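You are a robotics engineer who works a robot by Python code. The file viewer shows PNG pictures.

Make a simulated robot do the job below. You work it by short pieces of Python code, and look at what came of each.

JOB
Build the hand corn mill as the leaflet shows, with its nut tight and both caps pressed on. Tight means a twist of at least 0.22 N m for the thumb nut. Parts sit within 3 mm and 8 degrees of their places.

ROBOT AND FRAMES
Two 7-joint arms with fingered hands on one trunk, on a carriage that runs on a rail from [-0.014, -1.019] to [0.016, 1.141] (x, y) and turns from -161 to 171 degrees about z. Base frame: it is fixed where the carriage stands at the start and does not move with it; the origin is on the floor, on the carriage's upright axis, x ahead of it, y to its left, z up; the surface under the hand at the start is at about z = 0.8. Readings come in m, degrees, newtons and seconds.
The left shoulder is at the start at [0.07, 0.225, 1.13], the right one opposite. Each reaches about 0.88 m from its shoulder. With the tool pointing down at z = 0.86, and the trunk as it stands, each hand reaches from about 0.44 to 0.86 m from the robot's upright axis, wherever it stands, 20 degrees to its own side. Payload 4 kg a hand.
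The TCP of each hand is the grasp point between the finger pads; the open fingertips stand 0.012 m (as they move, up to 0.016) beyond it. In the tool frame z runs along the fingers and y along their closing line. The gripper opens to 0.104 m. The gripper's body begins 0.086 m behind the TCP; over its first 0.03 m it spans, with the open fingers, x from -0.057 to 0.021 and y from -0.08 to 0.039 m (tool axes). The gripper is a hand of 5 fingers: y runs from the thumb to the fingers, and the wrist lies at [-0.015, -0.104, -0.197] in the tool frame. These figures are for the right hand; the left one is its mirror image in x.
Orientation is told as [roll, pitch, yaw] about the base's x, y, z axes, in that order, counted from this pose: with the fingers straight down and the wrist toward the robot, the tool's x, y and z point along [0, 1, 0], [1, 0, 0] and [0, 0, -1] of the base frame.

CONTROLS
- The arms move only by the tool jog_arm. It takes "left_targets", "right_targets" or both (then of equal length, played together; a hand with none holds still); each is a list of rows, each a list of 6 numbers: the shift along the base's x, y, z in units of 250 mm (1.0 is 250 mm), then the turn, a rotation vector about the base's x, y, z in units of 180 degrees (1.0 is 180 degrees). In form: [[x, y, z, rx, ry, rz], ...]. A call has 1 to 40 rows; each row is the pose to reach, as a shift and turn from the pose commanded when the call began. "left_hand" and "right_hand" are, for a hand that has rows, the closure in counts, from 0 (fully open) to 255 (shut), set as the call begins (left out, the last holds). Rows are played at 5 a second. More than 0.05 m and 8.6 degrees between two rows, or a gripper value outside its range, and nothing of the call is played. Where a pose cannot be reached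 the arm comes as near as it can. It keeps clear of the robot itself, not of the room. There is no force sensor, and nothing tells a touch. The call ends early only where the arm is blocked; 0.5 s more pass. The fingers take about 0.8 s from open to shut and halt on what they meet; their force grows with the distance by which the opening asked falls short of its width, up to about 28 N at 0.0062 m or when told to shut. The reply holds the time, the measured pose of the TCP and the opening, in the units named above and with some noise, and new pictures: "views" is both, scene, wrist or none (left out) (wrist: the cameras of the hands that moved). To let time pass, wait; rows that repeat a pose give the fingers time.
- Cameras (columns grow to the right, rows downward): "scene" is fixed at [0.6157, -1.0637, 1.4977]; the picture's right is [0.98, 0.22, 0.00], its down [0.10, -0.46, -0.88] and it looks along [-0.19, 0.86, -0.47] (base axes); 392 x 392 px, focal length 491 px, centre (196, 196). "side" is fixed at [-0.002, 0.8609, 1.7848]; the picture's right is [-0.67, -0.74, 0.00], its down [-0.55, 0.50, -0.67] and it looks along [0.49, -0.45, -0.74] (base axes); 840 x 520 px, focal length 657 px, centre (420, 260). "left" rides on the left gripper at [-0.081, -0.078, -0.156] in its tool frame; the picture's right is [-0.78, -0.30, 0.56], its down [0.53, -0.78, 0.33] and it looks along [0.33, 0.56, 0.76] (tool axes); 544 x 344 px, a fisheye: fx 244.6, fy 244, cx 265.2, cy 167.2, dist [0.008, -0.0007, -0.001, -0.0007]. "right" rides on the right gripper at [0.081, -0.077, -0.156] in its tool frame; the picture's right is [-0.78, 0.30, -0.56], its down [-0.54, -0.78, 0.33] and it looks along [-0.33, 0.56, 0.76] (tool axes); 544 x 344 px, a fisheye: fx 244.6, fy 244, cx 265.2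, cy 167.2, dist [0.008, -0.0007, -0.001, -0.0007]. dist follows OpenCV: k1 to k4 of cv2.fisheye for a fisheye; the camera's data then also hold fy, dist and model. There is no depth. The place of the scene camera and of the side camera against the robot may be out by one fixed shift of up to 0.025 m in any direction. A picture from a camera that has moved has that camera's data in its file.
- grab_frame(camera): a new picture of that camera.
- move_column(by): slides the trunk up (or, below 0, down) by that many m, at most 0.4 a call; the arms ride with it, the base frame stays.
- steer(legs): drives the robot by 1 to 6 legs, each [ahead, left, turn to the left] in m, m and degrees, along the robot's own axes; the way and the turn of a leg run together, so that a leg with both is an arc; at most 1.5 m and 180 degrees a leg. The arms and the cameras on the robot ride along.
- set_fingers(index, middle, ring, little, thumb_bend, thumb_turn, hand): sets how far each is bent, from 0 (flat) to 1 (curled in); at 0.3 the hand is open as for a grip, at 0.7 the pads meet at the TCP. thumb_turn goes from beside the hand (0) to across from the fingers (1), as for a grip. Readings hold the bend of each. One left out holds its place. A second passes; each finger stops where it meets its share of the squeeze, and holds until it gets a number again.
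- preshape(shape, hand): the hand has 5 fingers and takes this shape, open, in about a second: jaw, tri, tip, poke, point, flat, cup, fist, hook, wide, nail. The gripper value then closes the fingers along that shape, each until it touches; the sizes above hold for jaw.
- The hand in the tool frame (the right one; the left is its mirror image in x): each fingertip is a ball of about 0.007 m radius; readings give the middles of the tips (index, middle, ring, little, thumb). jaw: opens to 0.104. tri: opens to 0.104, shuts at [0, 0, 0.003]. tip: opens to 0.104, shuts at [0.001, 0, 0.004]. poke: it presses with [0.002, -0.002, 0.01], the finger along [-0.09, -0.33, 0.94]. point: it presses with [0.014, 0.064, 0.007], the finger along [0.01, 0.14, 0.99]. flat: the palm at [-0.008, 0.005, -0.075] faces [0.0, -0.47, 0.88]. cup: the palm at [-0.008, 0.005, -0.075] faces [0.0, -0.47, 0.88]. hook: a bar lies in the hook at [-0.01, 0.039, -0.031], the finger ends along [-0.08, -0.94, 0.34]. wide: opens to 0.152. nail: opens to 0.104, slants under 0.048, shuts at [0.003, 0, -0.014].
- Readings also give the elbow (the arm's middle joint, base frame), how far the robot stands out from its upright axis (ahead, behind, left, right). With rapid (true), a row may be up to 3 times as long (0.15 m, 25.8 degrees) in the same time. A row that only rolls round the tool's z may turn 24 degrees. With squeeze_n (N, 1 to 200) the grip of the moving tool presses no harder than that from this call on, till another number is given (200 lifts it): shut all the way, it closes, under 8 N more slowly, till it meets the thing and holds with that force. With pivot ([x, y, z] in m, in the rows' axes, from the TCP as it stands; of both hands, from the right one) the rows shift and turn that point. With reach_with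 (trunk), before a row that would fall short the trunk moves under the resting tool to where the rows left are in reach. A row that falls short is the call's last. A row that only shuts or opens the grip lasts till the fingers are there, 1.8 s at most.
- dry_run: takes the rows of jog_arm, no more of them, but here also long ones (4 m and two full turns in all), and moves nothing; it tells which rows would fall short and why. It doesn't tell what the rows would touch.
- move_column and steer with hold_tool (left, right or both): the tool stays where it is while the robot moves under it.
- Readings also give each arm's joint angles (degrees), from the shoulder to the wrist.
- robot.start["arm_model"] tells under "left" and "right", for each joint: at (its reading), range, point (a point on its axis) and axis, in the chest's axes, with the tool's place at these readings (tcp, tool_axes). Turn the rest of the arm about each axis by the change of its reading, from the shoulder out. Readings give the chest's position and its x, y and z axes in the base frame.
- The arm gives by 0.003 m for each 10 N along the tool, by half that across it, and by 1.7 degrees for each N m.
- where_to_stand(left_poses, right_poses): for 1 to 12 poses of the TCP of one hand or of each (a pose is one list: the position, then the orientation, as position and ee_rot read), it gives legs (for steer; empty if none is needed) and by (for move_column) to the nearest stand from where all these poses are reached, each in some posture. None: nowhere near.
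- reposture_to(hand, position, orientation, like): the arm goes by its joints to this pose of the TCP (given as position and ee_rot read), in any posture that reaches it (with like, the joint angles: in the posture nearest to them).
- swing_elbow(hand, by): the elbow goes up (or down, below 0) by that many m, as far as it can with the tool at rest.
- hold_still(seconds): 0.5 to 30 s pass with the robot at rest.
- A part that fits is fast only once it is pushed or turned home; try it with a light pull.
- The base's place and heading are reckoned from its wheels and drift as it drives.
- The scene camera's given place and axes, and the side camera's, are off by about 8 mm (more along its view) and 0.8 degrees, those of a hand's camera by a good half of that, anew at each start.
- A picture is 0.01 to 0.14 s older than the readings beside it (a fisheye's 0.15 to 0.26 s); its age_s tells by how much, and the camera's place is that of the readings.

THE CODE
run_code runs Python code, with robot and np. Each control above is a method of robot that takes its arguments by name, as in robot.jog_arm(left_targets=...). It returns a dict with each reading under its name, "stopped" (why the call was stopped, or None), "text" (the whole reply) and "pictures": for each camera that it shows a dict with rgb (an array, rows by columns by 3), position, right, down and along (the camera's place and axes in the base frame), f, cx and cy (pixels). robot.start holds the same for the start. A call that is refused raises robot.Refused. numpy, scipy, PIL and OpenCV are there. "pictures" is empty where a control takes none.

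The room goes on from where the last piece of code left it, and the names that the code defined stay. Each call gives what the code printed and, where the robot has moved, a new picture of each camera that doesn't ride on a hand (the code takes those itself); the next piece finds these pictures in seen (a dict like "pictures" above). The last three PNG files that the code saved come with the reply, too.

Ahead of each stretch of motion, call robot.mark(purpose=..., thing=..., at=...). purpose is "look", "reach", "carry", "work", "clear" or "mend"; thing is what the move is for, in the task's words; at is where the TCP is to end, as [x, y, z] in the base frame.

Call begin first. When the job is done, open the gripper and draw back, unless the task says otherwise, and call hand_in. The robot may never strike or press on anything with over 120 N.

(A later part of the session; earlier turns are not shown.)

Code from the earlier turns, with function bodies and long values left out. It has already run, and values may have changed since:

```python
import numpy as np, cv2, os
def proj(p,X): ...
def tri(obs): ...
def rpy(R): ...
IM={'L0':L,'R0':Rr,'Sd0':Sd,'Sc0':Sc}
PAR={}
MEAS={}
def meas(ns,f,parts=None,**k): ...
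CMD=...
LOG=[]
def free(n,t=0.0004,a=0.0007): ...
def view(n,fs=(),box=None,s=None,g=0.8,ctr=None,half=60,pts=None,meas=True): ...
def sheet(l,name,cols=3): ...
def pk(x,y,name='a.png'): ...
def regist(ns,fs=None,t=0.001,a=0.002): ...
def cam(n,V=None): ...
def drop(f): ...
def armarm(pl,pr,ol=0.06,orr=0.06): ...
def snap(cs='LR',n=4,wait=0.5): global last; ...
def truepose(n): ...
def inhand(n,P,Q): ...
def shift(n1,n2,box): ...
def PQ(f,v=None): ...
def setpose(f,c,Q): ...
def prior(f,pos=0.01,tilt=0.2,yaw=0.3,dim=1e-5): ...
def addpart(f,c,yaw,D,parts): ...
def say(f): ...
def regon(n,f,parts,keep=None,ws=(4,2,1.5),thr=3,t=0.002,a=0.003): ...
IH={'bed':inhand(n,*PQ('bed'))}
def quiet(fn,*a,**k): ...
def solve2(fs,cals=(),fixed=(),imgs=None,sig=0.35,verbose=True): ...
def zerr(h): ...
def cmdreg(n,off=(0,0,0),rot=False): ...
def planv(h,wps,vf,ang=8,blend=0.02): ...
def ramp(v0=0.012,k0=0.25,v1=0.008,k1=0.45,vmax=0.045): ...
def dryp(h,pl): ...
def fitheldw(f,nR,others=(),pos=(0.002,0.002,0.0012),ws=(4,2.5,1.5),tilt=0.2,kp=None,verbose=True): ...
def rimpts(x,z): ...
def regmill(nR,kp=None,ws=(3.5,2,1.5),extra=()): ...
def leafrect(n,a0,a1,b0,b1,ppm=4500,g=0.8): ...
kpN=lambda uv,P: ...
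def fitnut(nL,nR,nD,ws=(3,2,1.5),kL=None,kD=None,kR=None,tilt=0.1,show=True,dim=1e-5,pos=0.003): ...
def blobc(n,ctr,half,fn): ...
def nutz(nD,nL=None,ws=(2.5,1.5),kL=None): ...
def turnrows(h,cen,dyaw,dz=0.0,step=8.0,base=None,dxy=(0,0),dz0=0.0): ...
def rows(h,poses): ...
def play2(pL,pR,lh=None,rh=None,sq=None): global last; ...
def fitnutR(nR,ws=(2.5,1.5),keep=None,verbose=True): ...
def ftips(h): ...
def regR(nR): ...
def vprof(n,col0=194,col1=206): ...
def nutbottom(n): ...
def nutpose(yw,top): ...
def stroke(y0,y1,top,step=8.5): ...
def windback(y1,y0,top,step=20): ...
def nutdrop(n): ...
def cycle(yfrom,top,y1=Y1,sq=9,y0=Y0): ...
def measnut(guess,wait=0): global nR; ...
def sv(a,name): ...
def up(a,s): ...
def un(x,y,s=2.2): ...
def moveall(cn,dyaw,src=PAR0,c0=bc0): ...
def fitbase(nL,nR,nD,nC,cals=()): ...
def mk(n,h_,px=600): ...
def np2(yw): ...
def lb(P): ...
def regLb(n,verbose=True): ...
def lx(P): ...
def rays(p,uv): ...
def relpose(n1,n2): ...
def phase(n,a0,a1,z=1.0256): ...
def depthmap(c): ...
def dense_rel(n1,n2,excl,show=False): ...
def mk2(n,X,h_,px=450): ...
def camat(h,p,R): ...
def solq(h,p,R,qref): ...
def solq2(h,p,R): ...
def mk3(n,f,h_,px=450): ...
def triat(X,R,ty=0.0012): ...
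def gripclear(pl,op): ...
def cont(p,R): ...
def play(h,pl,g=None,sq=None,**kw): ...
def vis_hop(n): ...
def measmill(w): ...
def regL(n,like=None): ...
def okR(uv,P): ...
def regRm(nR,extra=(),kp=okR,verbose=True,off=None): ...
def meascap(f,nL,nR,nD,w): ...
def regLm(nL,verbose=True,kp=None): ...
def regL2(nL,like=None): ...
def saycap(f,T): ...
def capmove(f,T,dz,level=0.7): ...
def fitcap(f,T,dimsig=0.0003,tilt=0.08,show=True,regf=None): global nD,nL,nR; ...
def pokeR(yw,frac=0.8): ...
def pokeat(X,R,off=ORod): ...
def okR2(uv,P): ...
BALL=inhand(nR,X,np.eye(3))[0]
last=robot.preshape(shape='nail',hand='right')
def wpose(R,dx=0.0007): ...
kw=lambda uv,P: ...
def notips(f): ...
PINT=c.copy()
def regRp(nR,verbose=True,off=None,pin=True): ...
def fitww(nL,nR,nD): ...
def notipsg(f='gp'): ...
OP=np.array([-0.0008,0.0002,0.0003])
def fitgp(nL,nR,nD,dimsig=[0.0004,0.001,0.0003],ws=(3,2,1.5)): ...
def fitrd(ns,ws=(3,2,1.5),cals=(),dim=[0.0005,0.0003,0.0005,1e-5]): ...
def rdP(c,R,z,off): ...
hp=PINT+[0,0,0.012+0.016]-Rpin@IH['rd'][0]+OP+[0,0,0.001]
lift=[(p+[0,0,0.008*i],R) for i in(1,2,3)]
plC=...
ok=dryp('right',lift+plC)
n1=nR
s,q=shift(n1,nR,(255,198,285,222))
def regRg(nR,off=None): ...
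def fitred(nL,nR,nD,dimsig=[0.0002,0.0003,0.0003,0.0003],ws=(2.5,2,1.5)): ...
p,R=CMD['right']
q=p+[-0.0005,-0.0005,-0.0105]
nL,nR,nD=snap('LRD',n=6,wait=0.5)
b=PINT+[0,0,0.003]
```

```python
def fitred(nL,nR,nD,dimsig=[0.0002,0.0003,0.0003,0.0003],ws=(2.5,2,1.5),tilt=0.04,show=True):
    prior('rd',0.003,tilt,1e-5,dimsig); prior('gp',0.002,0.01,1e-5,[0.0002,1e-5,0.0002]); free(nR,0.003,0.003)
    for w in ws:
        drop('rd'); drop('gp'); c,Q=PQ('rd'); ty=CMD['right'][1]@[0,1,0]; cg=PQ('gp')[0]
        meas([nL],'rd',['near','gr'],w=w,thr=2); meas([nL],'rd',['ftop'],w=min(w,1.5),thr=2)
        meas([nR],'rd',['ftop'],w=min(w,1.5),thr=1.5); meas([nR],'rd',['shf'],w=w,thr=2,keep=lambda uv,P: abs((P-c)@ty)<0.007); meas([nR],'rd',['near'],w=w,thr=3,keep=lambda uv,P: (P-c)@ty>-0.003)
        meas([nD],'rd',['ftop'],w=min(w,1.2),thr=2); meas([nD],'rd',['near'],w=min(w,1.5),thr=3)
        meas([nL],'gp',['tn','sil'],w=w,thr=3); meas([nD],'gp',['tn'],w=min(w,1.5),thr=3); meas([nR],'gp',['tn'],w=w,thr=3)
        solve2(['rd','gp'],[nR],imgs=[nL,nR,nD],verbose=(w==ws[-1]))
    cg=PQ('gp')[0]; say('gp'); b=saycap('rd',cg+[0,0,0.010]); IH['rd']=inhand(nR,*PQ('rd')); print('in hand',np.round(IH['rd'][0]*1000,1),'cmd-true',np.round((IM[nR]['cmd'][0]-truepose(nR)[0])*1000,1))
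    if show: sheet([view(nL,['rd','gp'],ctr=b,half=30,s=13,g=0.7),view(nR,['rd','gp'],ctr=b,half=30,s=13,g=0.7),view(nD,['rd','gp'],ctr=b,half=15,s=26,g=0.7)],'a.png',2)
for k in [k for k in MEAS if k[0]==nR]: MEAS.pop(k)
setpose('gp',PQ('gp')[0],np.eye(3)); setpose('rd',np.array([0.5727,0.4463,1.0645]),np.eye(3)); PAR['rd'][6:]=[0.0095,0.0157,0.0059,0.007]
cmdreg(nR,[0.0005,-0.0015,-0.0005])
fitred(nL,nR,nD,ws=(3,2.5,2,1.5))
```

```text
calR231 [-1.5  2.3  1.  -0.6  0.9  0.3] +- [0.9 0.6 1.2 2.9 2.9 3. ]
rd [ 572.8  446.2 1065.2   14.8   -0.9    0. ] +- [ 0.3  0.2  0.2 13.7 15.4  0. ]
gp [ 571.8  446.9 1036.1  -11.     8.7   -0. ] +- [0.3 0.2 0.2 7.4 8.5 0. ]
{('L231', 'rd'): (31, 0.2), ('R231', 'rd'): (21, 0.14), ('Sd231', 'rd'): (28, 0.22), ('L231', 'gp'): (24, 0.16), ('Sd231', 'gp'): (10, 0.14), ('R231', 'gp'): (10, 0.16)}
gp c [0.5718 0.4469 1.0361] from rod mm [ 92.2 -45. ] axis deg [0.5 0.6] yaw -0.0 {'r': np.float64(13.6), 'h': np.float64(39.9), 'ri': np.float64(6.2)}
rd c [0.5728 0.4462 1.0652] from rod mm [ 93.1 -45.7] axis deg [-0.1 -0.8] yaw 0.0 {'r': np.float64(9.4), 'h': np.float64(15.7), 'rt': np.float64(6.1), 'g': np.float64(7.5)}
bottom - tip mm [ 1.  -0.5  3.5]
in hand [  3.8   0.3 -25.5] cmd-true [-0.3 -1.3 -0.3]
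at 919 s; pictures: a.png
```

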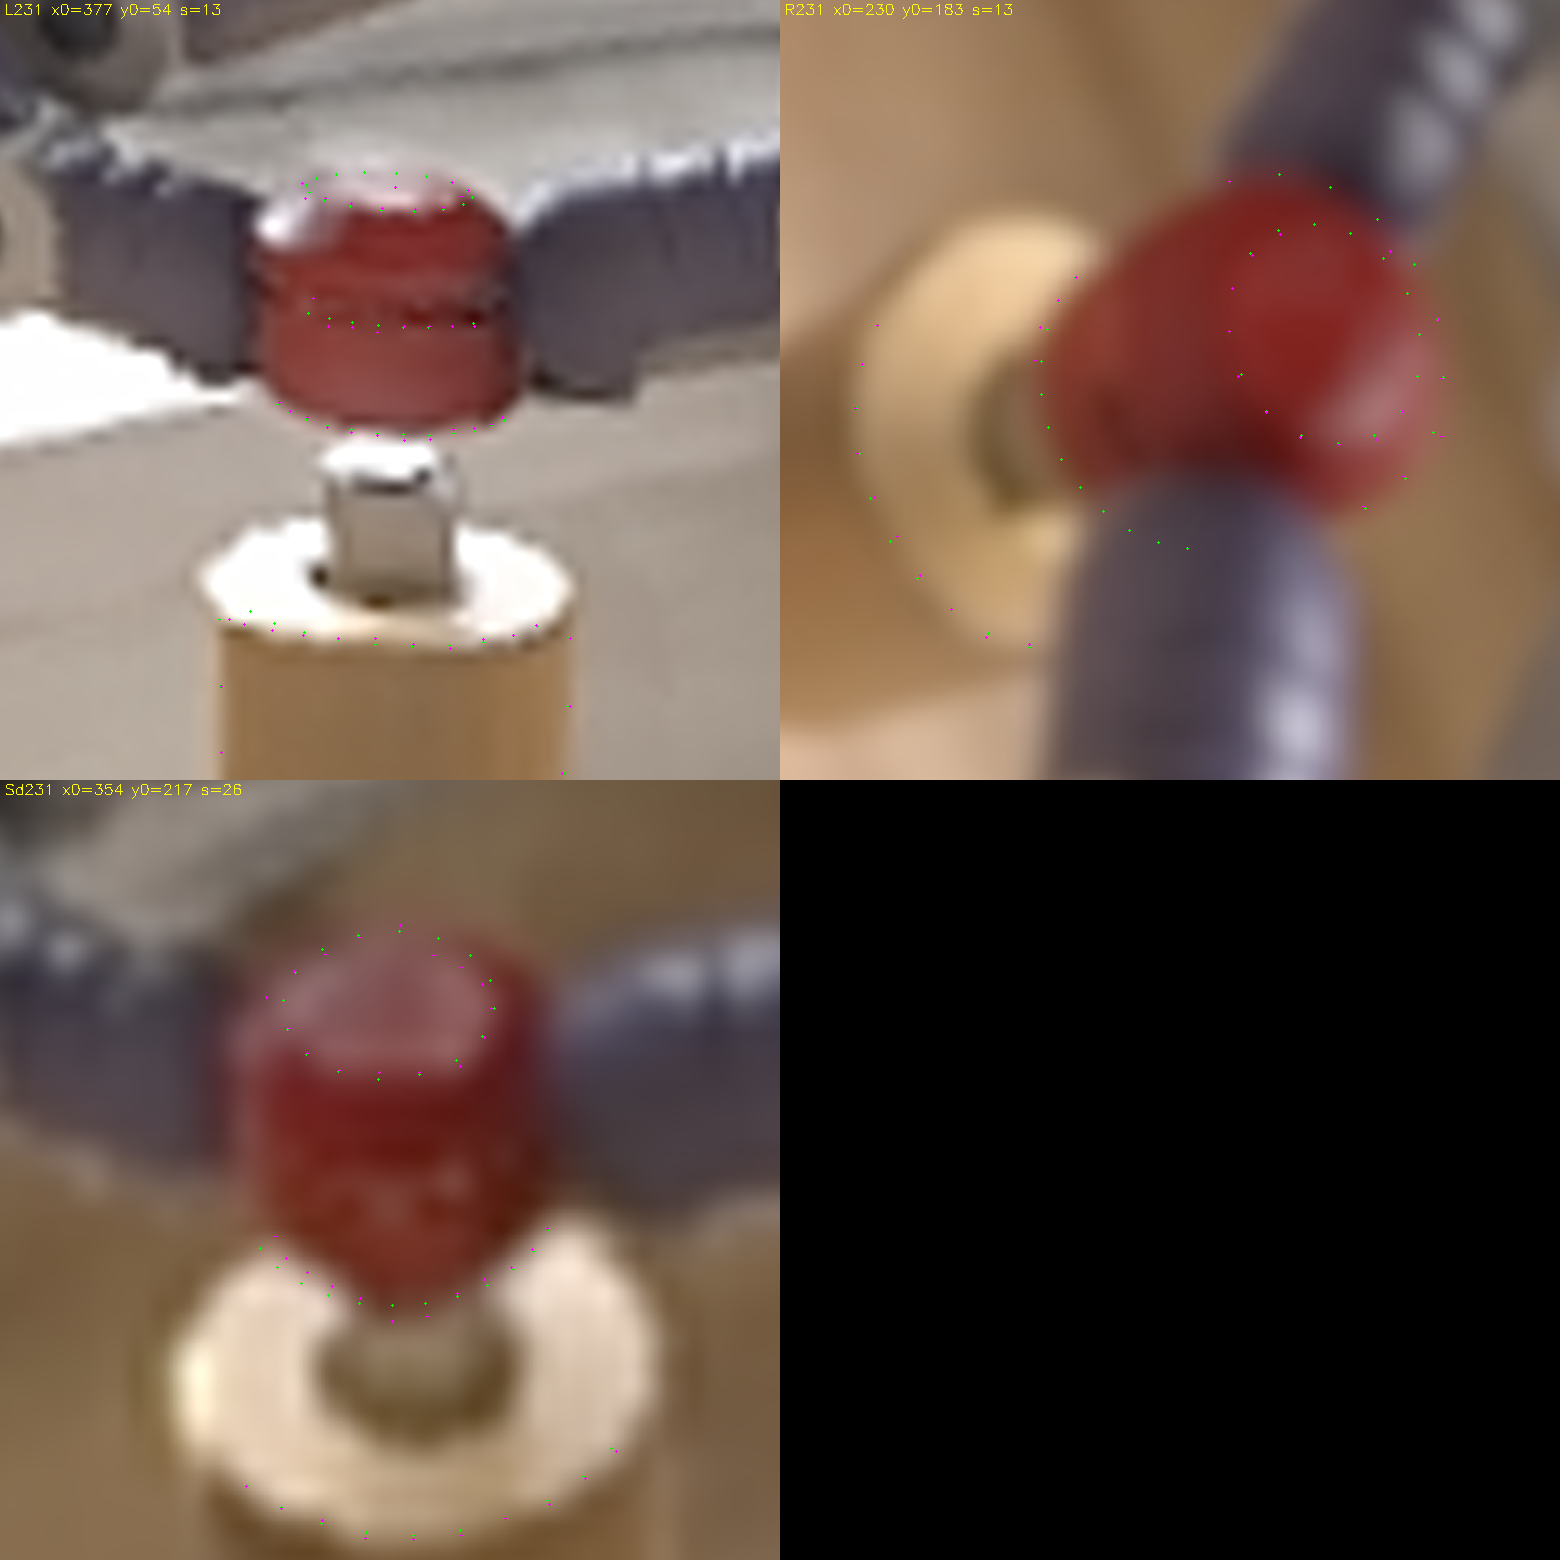

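```python
p,R=CMD['right']; q=p+[-0.0003,0.0001,0]
r=play('right',[(q+[0,0,-0.003],R),(q+[0,0,-0.006],R),(q+[0,0,-0.0085],R)])
print('zerr',zerr('right'))
if zerr('right')<0.0008:
    r=play('right',[(q+[0,0,-0.0105],R),(q+[0,0,-0.0122],R)]); print('zerr',zerr('right'))
nL,nR,nD=snap('LRD',n=6,wait=0.5); regL2(nL); cmdreg(nR,[-0.0003,-0.0013,-0.0003]); print('zerr',zerr('right'))
b=PINT+[0,0,0.0]
sheet([view(nL,[],ctr=b,half=30,s=14,g=0.8),view(nR,[],ctr=b,half=30,s=14,g=0.7),view(nD,[],ctr=b,half=15,s=28,g=0.8)],'a.png',2)
```

```text
t 919.8 right pos [0.5746, 0.4425, 1.0306] err mm [ 1.3 -0.8 -0.1] rot [4.2, -0.2, 40.2] open 0.0125 q [85.6, 5.0, -84.4, 80.7, -115.0, 62.3, -139.2]
zerr -5.420799991151526e-05
t 920.4 right pos [0.5752, 0.4429, 1.0263] err mm [ 1.9 -0.4 -0.7] rot [4.2, -0.2, 40.2] open 0.0124 q [85.4, 5.0, -84.6, 80.7, -115.3, 62.0, -139.1]
zerr -0.0006542079999114492
L232 tcp from cam [0.5366 0.6027 0.9918] [-27.75 -23.56   3.72] minus cmd mm [ 1.2 -1.1 -1.8]
R232 tcp from cam [0.5746 0.4437 1.0262] [ 4.17 -0.23 40.22] minus cmd mm [ 1.4  0.4 -0.7]
L232 moved [ 0.15  0.08  0.32  1.33  1.44 -0.19] 5
zerr -0.0007542079999114382
at 921 s; pictures: scene, side, a.png
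```

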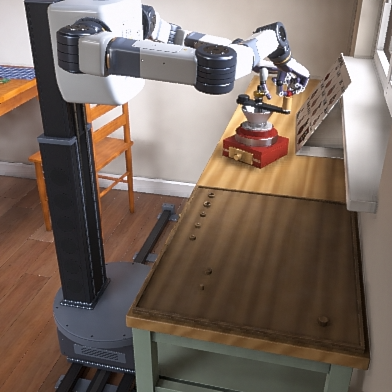

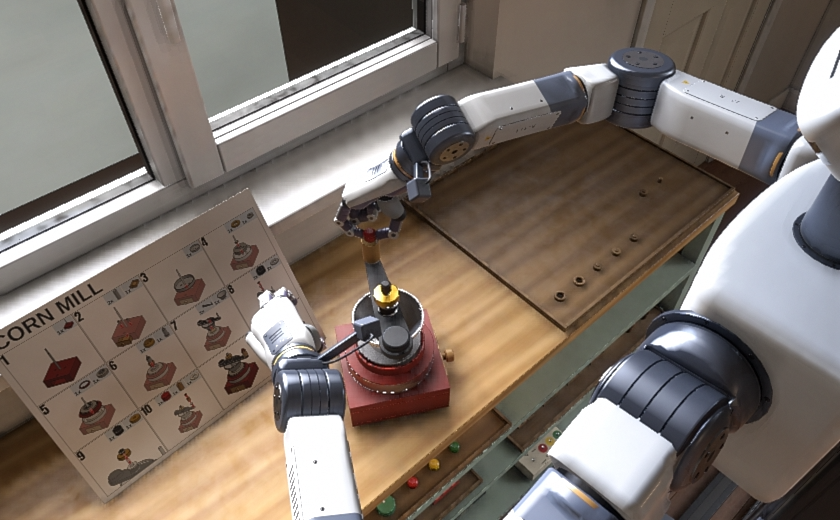

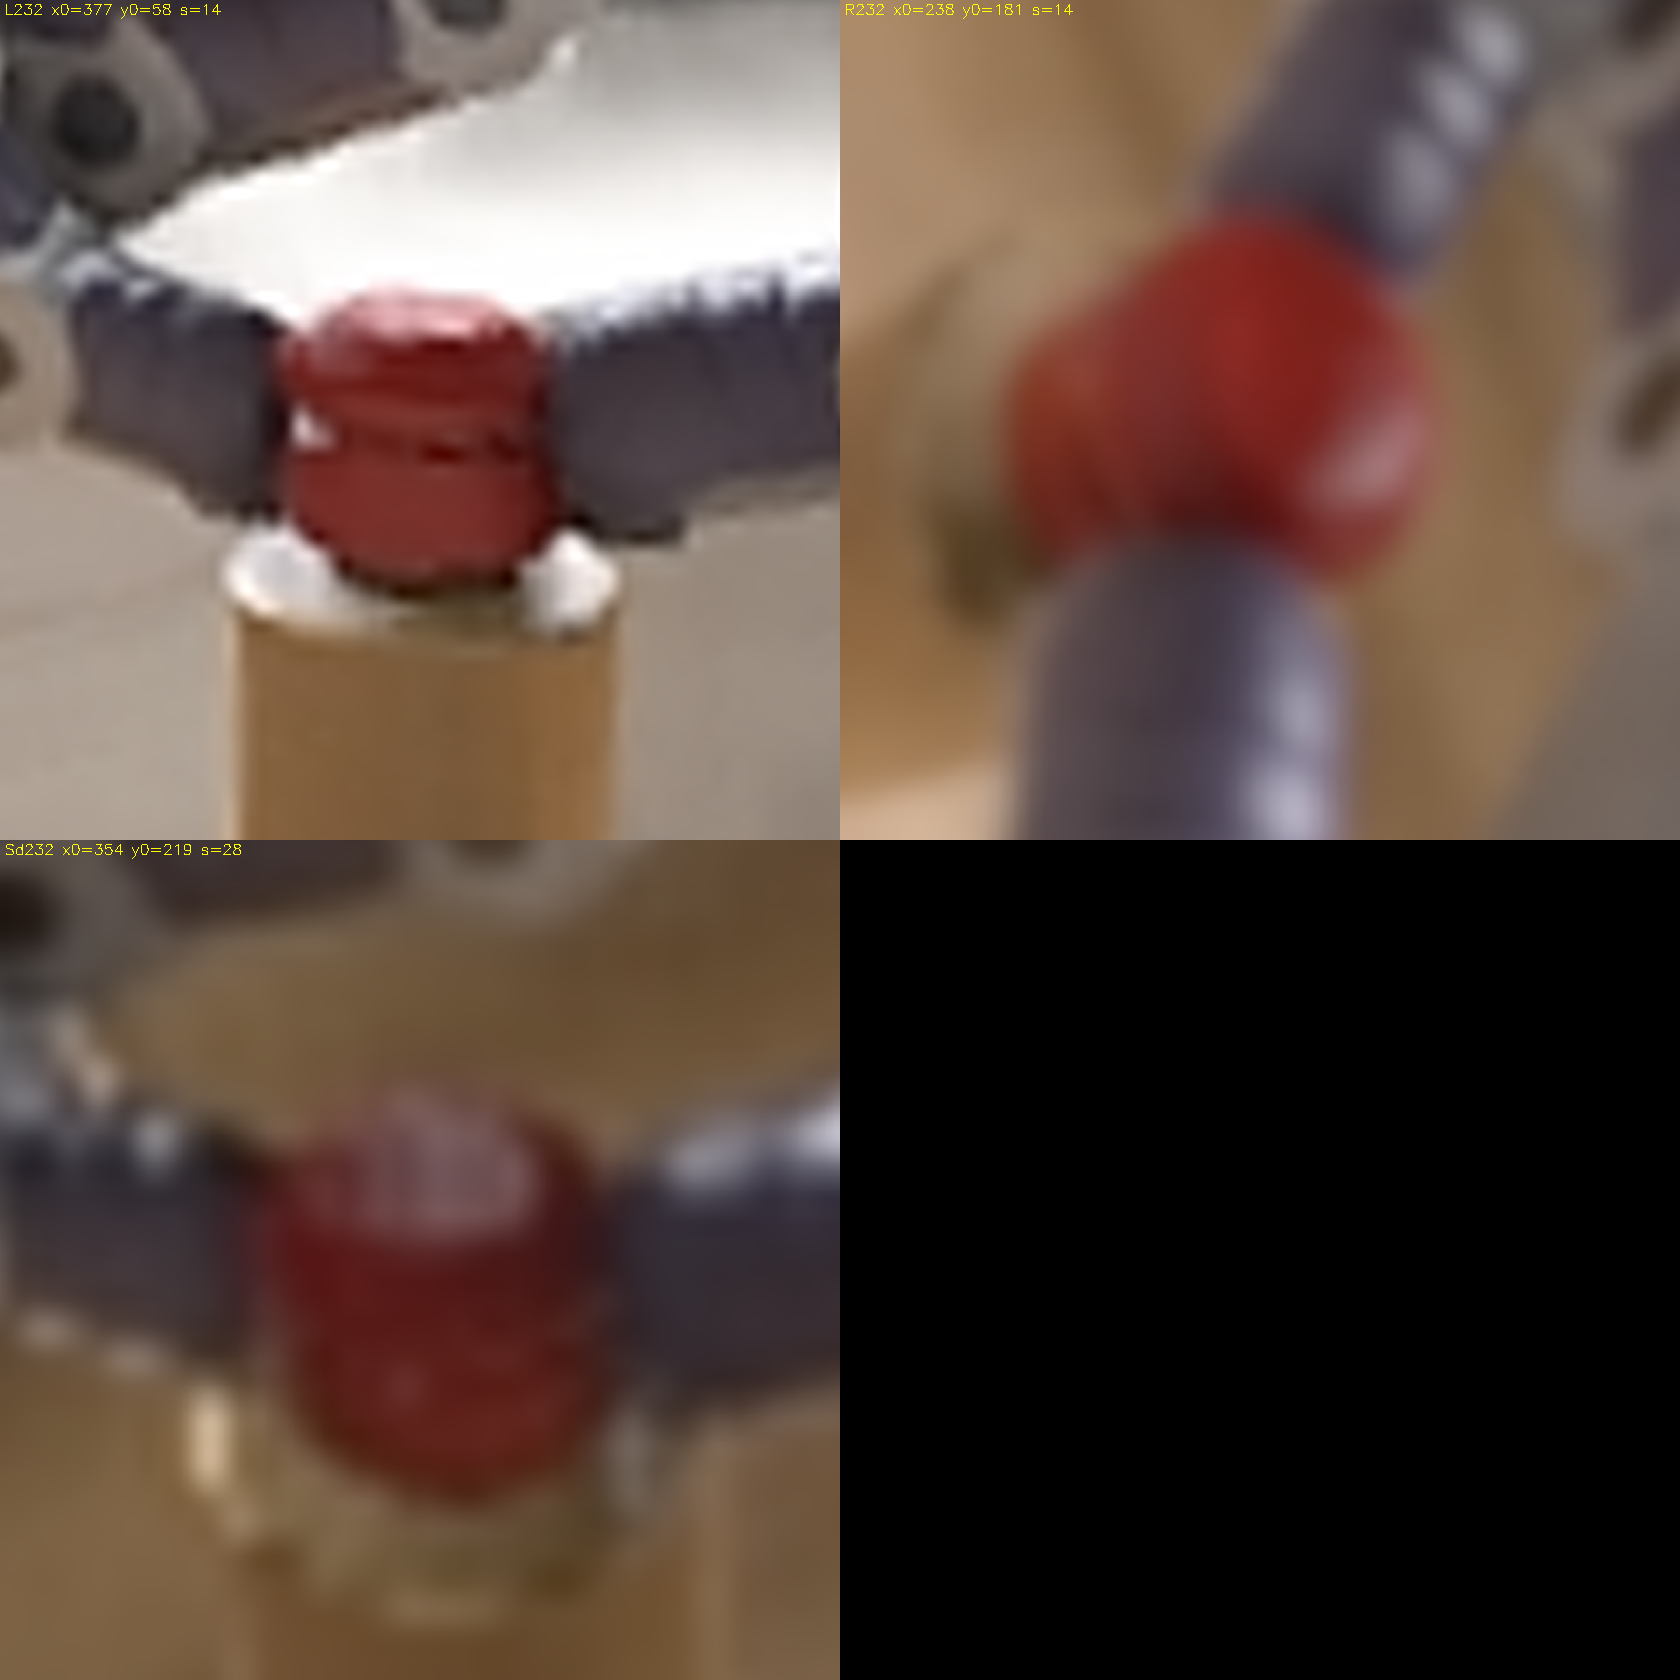

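```python
fitred(nL,nR,nD,show=False)
p,R=CMD['right']; Xc=p+R@IH['rd'][0]; Xc[2]-=0.0008; print('cap top in cmd frame',Xc, 'BALL',BALL)
Rpk=pokeR(40); print(np.round(rpy(Rpk),1))
def pokeP(X,R,gap): return np.array(X)+[0,0,0.0066+gap]-R@np.array(BALL)
ph=pokeP(Xc,Rpk,0.026); print(ph)
plU=planv('right',[(p+[0,0,0.028],R),(ph,Rpk)],ramp(0.008,0.3,0.008,0.4,0.02),ang=7,blend=0.012)
ok=dryp('right',plU+[(pokeP(Xc,Rpk,-0.016),Rpk)]); print(armarm(CMD['left'],(pokeP(Xc,Rpk,-0.016),Rpk)))
if ok:
    robot.mark(purpose='clear',thing='red cap',at=list(np.round(ph,4)))
    r=play('right',[CMD['right']]+plU,g=165,sq=200)
    robot.mark(purpose='reach',thing='red cap',at=list(np.round(pokeP(Xc,Rpk,0.0),4)))
    last=robot.preshape(shape='poke',hand='right')
    nL,nR,nD=snap('LRD',n=6,wait=0.6); regL2(nL); cmdreg(nR,[-0.0003,-0.0013,-0.0003]); print(ftips('right'))
    b=PINT+[0,0,0.015]
    sheet([view(nL,['rd'],ctr=b,half=40,s=10,g=0.8),view(nR,['rd'],ctr=b,half=40,s=10,g=0.7),view(nD,['rd'],ctr=b,half=20,s=20,g=0.8)],'a.png',2)
```

```text
calR232 [-0.3  1.   0.6 -0.   0.3  0.1] +- [1.  0.6 1.3 3.  2.9 3. ]
rd [ 571.4  446.1 1065.7   60.7  -16.5    0. ] +- [ 0.4  0.4  0.2 21.4 18.7  0. ]
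gp [ 571.4  447.1 1035.9  -12.9    9.9   -0. ] +- [0.5 0.4 0.3 7.7 8.6 0. ]
{('L232', 'rd'): (25, 0.44), ('R232', 'rd'): (10, 0.15), ('Sd232', 'rd'): (10, 0.29), ('L232', 'gp'): (24, 0.21), ('Sd232', 'gp'): (10, 0.55), ('R232', 'gp'): (4, 0.41)}
gp c [0.5714 0.4471 1.0359] from rod mm [ 91.8 -44.8] axis deg [0.6 0.7] yaw -0.0 {'r': np.float64(13.5), 'h': np.float64(39.9), 'ri': np.float64(6.2)}
rd c [0.5714 0.4461 1.0657] from rod mm [ 91.8 -45.8] axis deg [-0.9 -3.5] yaw 0.0 {'r': np.float64(9.6), 'h': np.float64(15.3), 'rt': np.float64(5.9), 'g': np.float64(7.8)}
bottom - tip mm [ 0.2 -0.1  4.5]
in hand [  5.7  -1.2 -38.7] cmd-true [-1.  -1.4  0.2]
cap top in cmd frame [0.5704 0.4449 1.0651] BALL [0.001  0.0014 0.0012]
[  4.3 -15.4  39.4]
[0.5698 0.443  1.0984]
7 rows: every row is in reach
right 
Traceback (most recent call last):
  File "code428", line 7, in <module>
    ok=dryp('right',plU+[(pokeP(Xc,Rpk,-0.016),Rpk)]); print(armarm(CMD['left'],(pokeP(Xc,Rpk,-0.016),Rpk)))
                                                             ~~~~~~^^^^^^^^^^^^^^^^^^^^^^^^^^^^^^^^^^^^^^^^
  File "code45", line 5, in armarm
    X,r1=spheres('left',*a,ol); Y,r2=spheres('right',*b,orr); d=(np.linalg.norm(X[:,None]-Y[None],axis=2)-r1[:,None]-r2[None]).min(); m=min(m,(round(d,3),i))
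         ~~~~~~~^^^^^^^^^^^^^^
TypeError: spheres() takes from 3 to 4 positional arguments but 5 were given
at 921 s; pictures: scene, side
```

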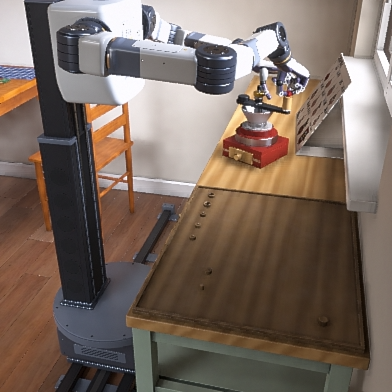

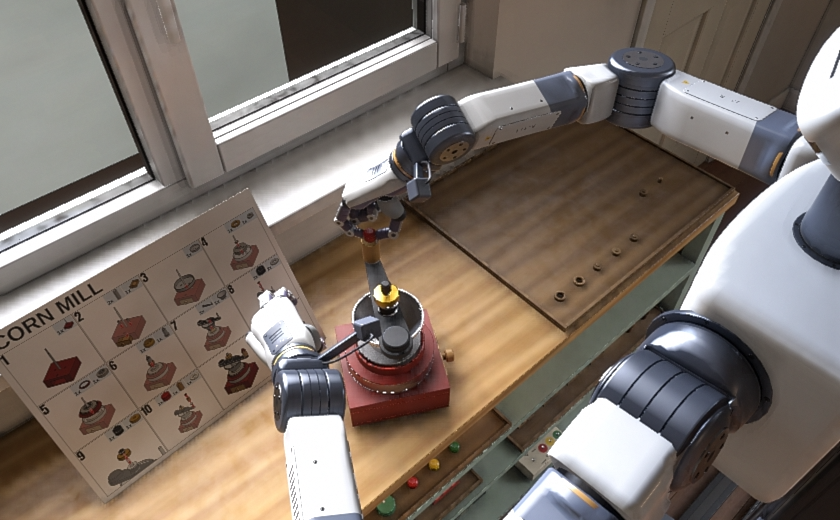

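```python
setpose('gp',np.array([0.5718,0.4469,1.0361]),np.eye(3)); setpose('rd',np.array([0.5725,0.4463,1.0530]),np.eye(3)); PAR['rd'][6:]=[0.0094,0.0157,0.0061,0.0075]
cmdreg(nR,[-0.0003,-0.0013,-0.0003])
fitred(nL,nR,nD,dimsig=1e-4,show=False)
p,R=CMD['right']; Xc=p+R@IH['rd'][0]; Xc[2]-=0.0008; print('cap top in cmd frame',Xc)
ph=pokeP(Xc,Rpk,0.026); print(ph)
plU=planv('right',[(p+[0,0,0.028],R),(ph,Rpk)],ramp(0.008,0.3,0.008,0.4,0.02),ang=7,blend=0.012)
ok=dryp('right',plU+[(pokeP(Xc,Rpk,-0.016),Rpk)]); print(armarm([CMD['left']],[(pokeP(Xc,Rpk,-0.016),Rpk)]))
if ok and abs(Xc[2]-1.0517)<0.002:
    robot.mark(purpose='clear',thing='red cap',at=list(np.round(ph,4)))
    r=play('right',[CMD['right']]+plU,g=165,sq=200)
    robot.mark(purpose='reach',thing='red cap',at=list(np.round(pokeP(Xc,Rpk,0.0),4)))
    last=robot.preshape(shape='poke',hand='right')
    nL,nR,nD=snap('LRD',n=6,wait=0.6); regL2(nL); cmdreg(nR,[-0.0003,-0.0013,-0.0003]); print(ftips('right'))
    b=PINT+[0,0,0.015]
    sheet([view(nL,['rd'],ctr=b,half=40,s=10,g=0.8),view(nR,['rd'],ctr=b,half=40,s=10,g=0.7),view(nD,['rd'],ctr=b,half=20,s=20,g=0.8)],'a.png',2)
```

```text
calR232 [0.1 1.4 0.4 0.  0.2 0.1] +- [0.9 0.6 1.2 2.9 2.9 3. ]
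rd [ 572.4  446.8 1054.     2.3   34.1    0. ] +- [ 0.3  0.2  0.2 13.8 13.5  0. ]
gp [ 572.   446.4 1035.5   -6.7    5.4    0. ] +- [0.4 0.3 0.3 7.6 8.5 0. ]
{('L232', 'rd'): (34, 0.13), ('R232', 'rd'): (20, 0.17), ('Sd232', 'rd'): (27, 0.36), ('L232', 'gp'): (24, 0.2), ('Sd232', 'gp'): (10, 0.39), ('R232', 'gp'): (7, 0.32)}
gp c [0.572  0.4464 1.0355] from rod mm [ 92.4 -45.5] axis deg [0.3 0.4] yaw 0.0 {'r': np.float64(13.5), 'h': np.float64(39.9), 'ri': np.float64(6.2)}
rd c [0.5724 0.4468 1.054 ] from rod mm [ 92.7 -45.1] axis deg [ 2.  -0.1] yaw 0.0 {'r': np.float64(9.4), 'h': np.float64(15.7), 'rt': np.float64(6.1), 'g': np.float64(7.6)}
bottom - tip mm [-0.2  0.5 -7.2]
in hand [  4.7  -0.6 -27.1] cmd-true [-1.4 -1.8  0.4]
cap top in cmd frame [0.571  0.4451 1.0535]
[0.5704 0.4432 1.0868]
6 rows: every row is in reach
right 
(np.float64(0.108), 0)
t 923.2 right pos [0.5709, 0.4427, 1.0873] err mm [ 0.5 -0.5  0.5] rot [4.4, -15.3, 39.7] open 0.037 q [86.6, 11.5, -82.4, 94.2, -128.6, 57.1, -127.6]
L233 tcp from cam [0.5366 0.6027 0.9918] [-27.74 -23.56   3.71] minus cmd mm [ 1.2 -1.1 -1.8]
R233 tcp from cam [0.5713 0.4431 1.0874] [  4.37 -15.29  39.62] minus cmd mm [ 0.9 -0.1  0.6]
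L233 moved [ 0.05  0.24  0.24  0.97  1.14 -0.42] 5
[[2.0, 3.8, 4.0], [-8.8, -4.7, -45.1], [6.7, -3.5, -41.1]]
at 925 s; pictures: scene, side, a.png
```

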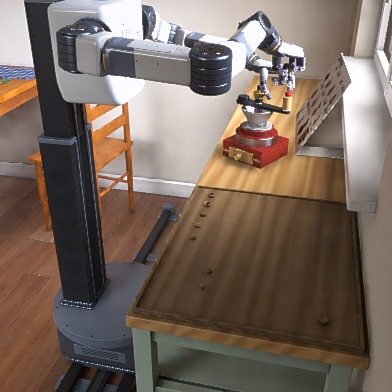

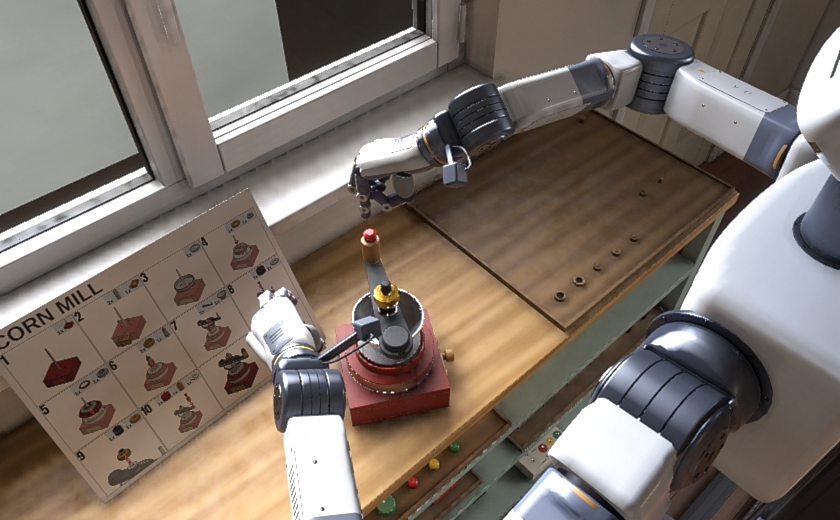

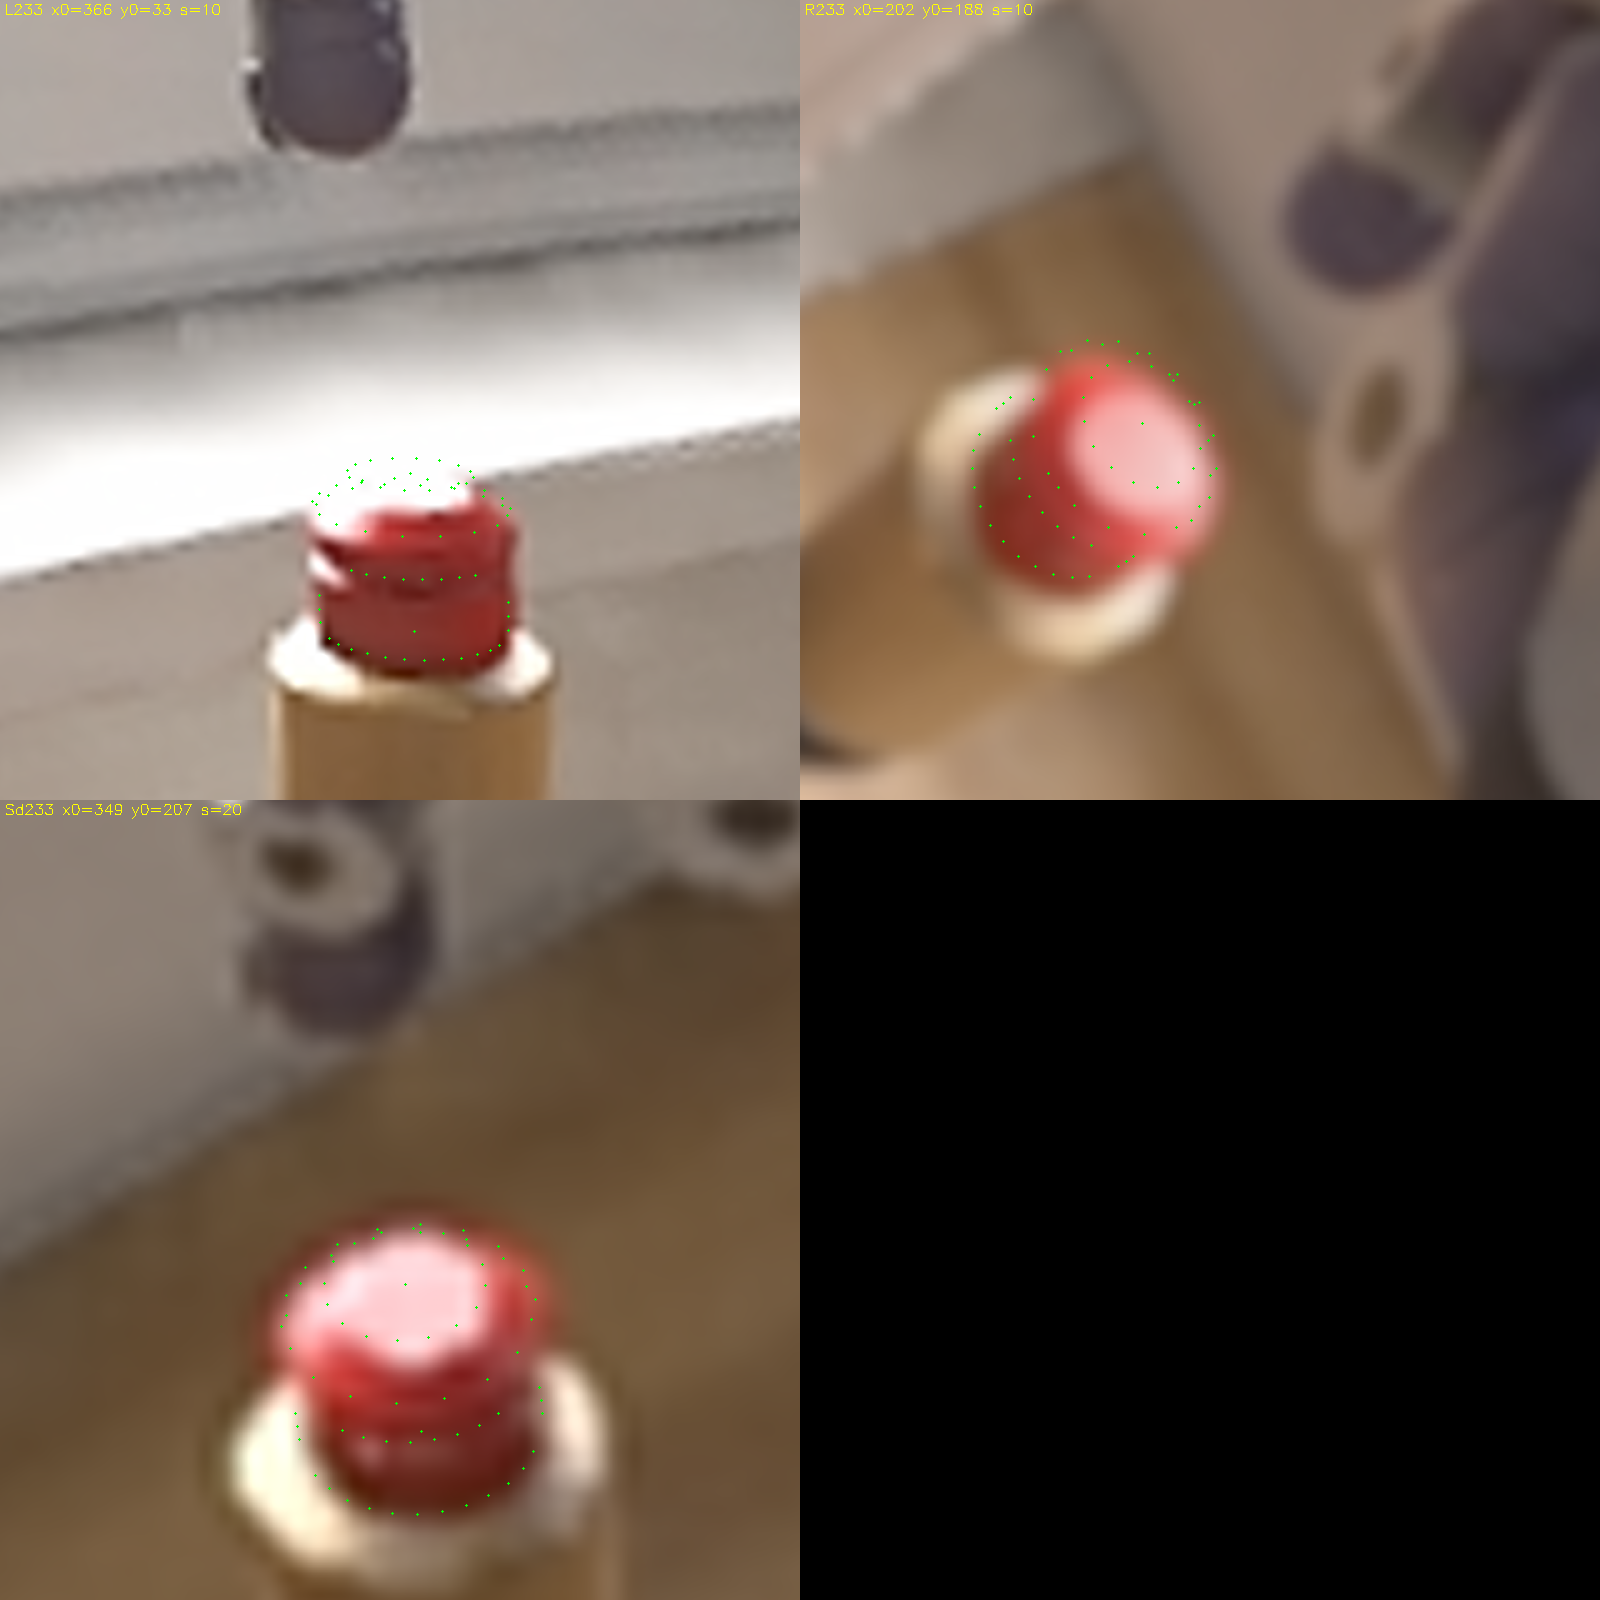

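```python
P_={'ballL':pk(337,85),'ballR':pk(1366,218),'ballD':pk(342,965),'capL':pk(408,488),'capR':pk(1137,450),'capD':pk(410,1298)}
print(P_)
PAR['rd'][2]-=0.0014; setpose('rd',PQ('rd')[0],np.eye(3)); prior('rd',0.002,0.03,1e-5,1e-4); free(nR,0.003,0.003); prior('gp',0.001,0.01,1e-5,1e-5)
for w in(3,2,1.5):
    drop('rd'); drop('gp'); meas([nL],'rd',['near','gr','sil'],w=w,thr=2); meas([nR],'rd',['ftop','near'],w=w,thr=2); meas([nD],'rd',['ftop','near'],w=min(w,1.5),thr=2)
    meas([nL],'gp',['tn','sil'],w=w,thr=3); meas([nD],'gp',['tn'],w=min(w,1.5),thr=3)
    solve2(['rd','gp'],[nR],imgs=[nL,nR,nD],verbose=(w==1.5))
say('rd'); say('gp'); print('cmd-true',np.round((IM[nR]['cmd'][0]-truepose(nR)[0])*1000,1))
p_,R_=truepose(nR); Bm=p_+R_@BALL; print('ball by model',Bm,'minus cap',np.round((Bm-PQ('rd')[0])*1000,1))
for k in('ballL','ballR','ballD'): print(k,P_[k][1],proj(cam(P_[k][0]),Bm))
```

```text
{'ballL': ('L233', (np.float64(399.25), np.float64(41.05))), 'ballR': ('R233', (np.float64(258.15), np.float64(209.35))), 'ballD': ('Sd233', (np.float64(365.625), np.float64(214.775))), 'capL': ('L233', (np.float64(406.35), np.float64(81.35))), 'capR': ('R233', (np.float64(235.25), np.float64(232.55))), 'capD': ('Sd233', (np.float64(369.025), np.float64(231.425)))}
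calR233 [ 1.   2.4 -1.4  0.   0.3  0.3] +- [1.3 0.7 1.7 2.9 2.9 3. ]
rd [ 572.5  446.1 1051.9   -8.3  -15.8   -0. ] +- [ 0.3  0.2  0.2 12.1 15.2  0. ]
gp [ 571.7  446.7 1035.8  -12.2    9.2   -0. ] +- [0.4 0.3 0.3 7.6 8.6 0. ]
{('L233', 'rd'): (26, 0.13), ('R233', 'rd'): (26, 0.14), ('Sd233', 'rd'): (27, 0.1), ('L233', 'gp'): (24, 0.18), ('Sd233', 'gp'): (10, 0.23)}
rd c [0.5725 0.4461 1.0519] from rod mm [ 92.9 -45.8] axis deg [-0.9  0.5] yaw -0.0 {'r': np.float64(9.4), 'h': np.float64(15.7), 'rt': np.float64(6.2), 'g': np.float64(7.6)}
gp c [0.5717 0.4467 1.0358] from rod mm [ 92.1 -45.2] axis deg [0.5 0.7] yaw -0.0 {'r': np.float64(13.5), 'h': np.float64(39.9), 'ri': np.float64(6.2)}
cmd-true [-1.9 -2.4  0.8]
ball by model [0.5729 0.4475 1.0853] minus cap [ 0.4  1.4 33.4]
ballL (np.float64(399.25), np.float64(41.05)) [[404.329   46.9415]]
ballR (np.float64(258.15), np.float64(209.35)) [[254.8433 215.2145]]
ballD (np.float64(365.625), np.float64(214.775)) [[366.925  215.9004]]
at 925 s; pictures: none, as the robot has not moved
```

```python
Bt,res=tri([(cam(P_[k][0]),P_[k][1]) for k in('ballL','ballR','ballD')]); print(Bt,np.round(np.array(res)*1000,1),'minus cap',np.round((Bt-PQ('rd')[0])*1000,1),'in tool',np.round((Bt-p_)@R_*1000,1))
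for i in range(len(LOG)-45,len(LOG)):
    r_,c_=LOG[i]
    if r_['right_shape']=='poke': print(i,r_['time'],np.round(c_['right'][0],4),r_['right_position'],r_['right_ee_rot'],np.round(np.array(r_['right_fingertips'][0])*1000,1),r_['right_bend'])
print(last['right_bend'],last['right_fingertips'])
ns=[n for n in IM if n[0]=='R' and n[1:].isdigit() and 'read' in IM[n] and IM[n]['read']['right_shape']=='poke']; print(ns)
sheet([view(n,[],box=(215,170,295,250),s=6,g=0.7) for n in ns],'a.png',3)
```

```text
[0.5739 0.4504 1.0903] [1.5 0.8 1.7] minus cap [ 1.4  4.3 38.4] in tool [ 2.9  5.3 -2.8]
245 841.8 [0.4791 0.4895 1.0477] [0.4807, 0.4889, 1.0542] [4.6, -15.9, 24.2] [1.3 0.7 3.2] [0.71, 0.93, 0.95, 0.96, 1.0, 1.0]
246 843.6 [0.4791 0.4895 1.0417] [0.4804, 0.4892, 1.0538] [4.7, -16.3, 24.4] [2.1 1.8 4.1] [0.71, 0.93, 0.95, 0.96, 1.0, 1.0]
247 845.6 [0.481  0.4904 1.0759] [0.4825, 0.4911, 1.0748] [4.2, 0.2, 25.2] [ 3.1 -2.9  1.6] [0.71, 0.93, 0.95, 0.96, 1.0, 1.0]
[0.7, 0.92, 0.95, 0.96, 1.0, 1.0] [[0.002, 0.0038, 0.004], [-0.0088, -0.0047, -0.0451], [-0.0242, -0.007, -0.0544], [-0.0367, -0.0093, -0.0625], [0.0067, -0.0035, -0.0411]]
['R204', 'R205', 'R206', 'R207', 'R233']
at 925 s; pictures: a.png
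```

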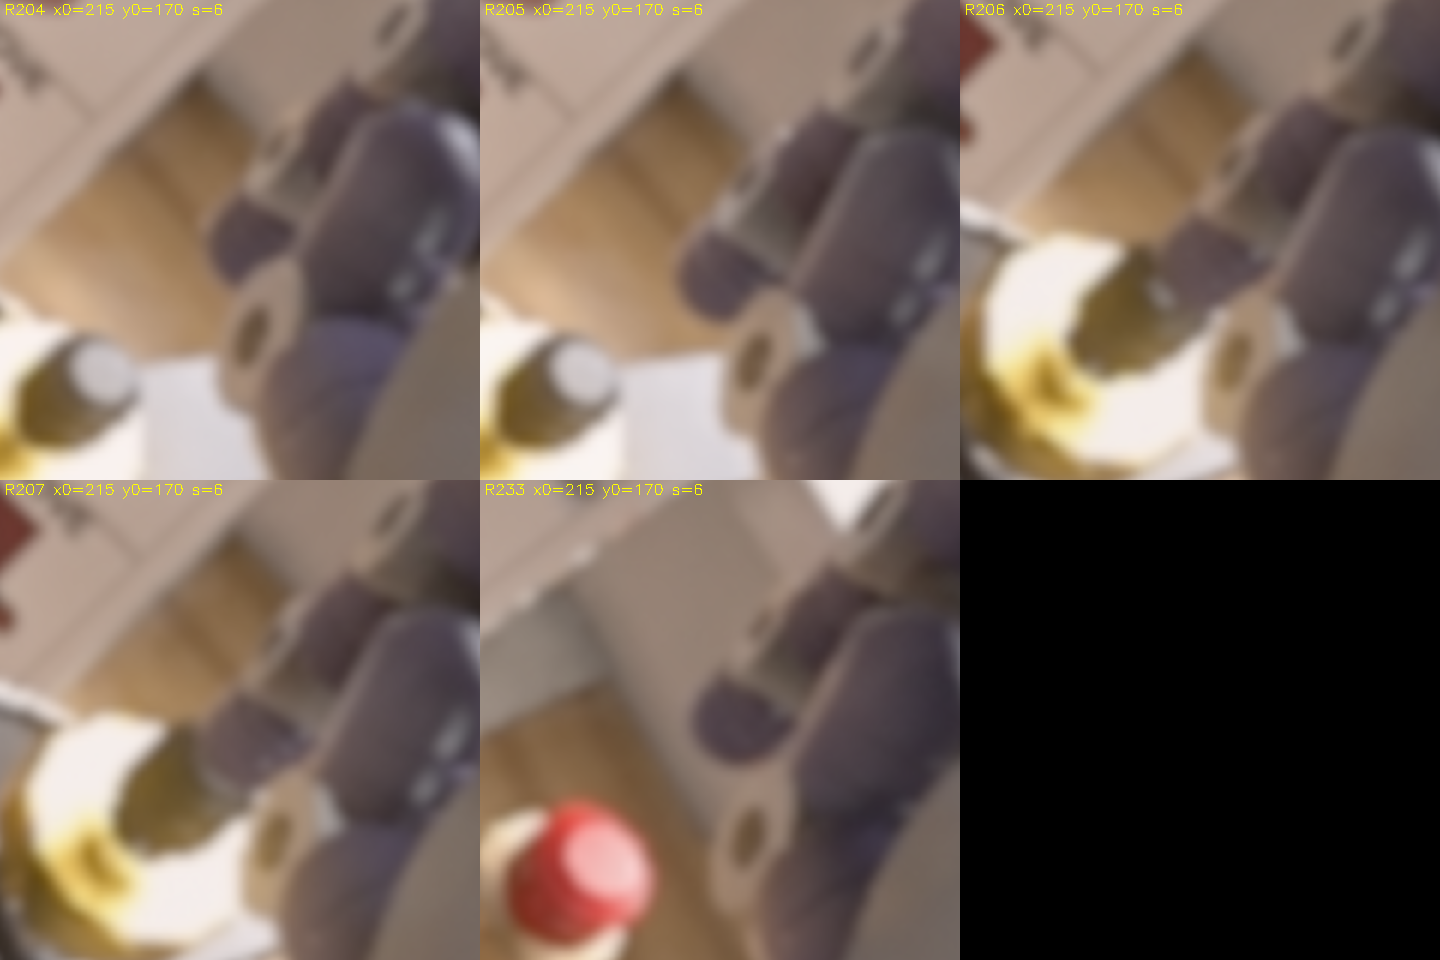

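```python
p,R=CMD['right']; q=p+[-0.0004,-0.0014,-0.0225]
r=play('right',planv('right',[(q,R)],ramp(0.008,0,0.004,0.3,0.008)))
nL,nR,nD=snap('LRD',n=6,wait=0.5); regL2(nL); cmdreg(nR,[-0.0019,-0.0024,0.0008]); print(ftips('right'))
free(nR,0.002,0.003); regon(nR,'rd',['near'],ws=(3,2,1.5),thr=2)
p_,R_=truepose(nR); Bm=p_+R_@BALL; print('ball by model',Bm,'minus cap',np.round((Bm-PQ('rd')[0])*1000,1))
addpart('ballm',Bm,0,{'r':0.0066},{'cc':('pt','0,0,0'),'eq':('circ','0,0,0,r',12)})
b=PINT+[0,0,0.008]
sheet([view(nL,['rd','ballm'],ctr=b,half=30,s=13,g=0.8),view(nR,['rd','ballm'],ctr=b,half=30,s=13,g=0.7),view(nD,['rd','ballm'],ctr=b,half=15,s=26,g=0.8)],'a.png',2)
```

```text
t 926.5 right pos [0.5717, 0.4429, 1.064] err mm [ 1.7  1.1 -0.3] rot [4.4, -15.2, 39.8] open 0.0002 q [84.5, 11.9, -83.8, 94.4, -131.1, 55.6, -126.8]
L234 tcp from cam [0.5366 0.6027 0.9918] [-27.74 -23.56   3.71] minus cmd mm [ 1.2 -1.1 -1.8]
R234 tcp from cam [0.5721 0.4416 1.0645] [  4.39 -15.25  39.79] minus cmd mm [ 2.1 -0.2  0.2]
L234 moved [ 0.06  0.28  0.31  1.03  1.29 -0.5 ] 5
[[2.2, 1.4, 2.8], [-9.0, -4.5, -46.6], [6.7, -3.5, -41.1]]
reg R234 [ 0.   1.6 -0.3  0.6  0.   0.5] cmd-true [-2.1 -1.5  0. ] [  4.41 -15.27  39.81]
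ball by model [0.5727 0.4453 1.0636] minus cap [ 0.2 -0.8 11.7]
at 927 s; pictures: scene, side, a.png
```

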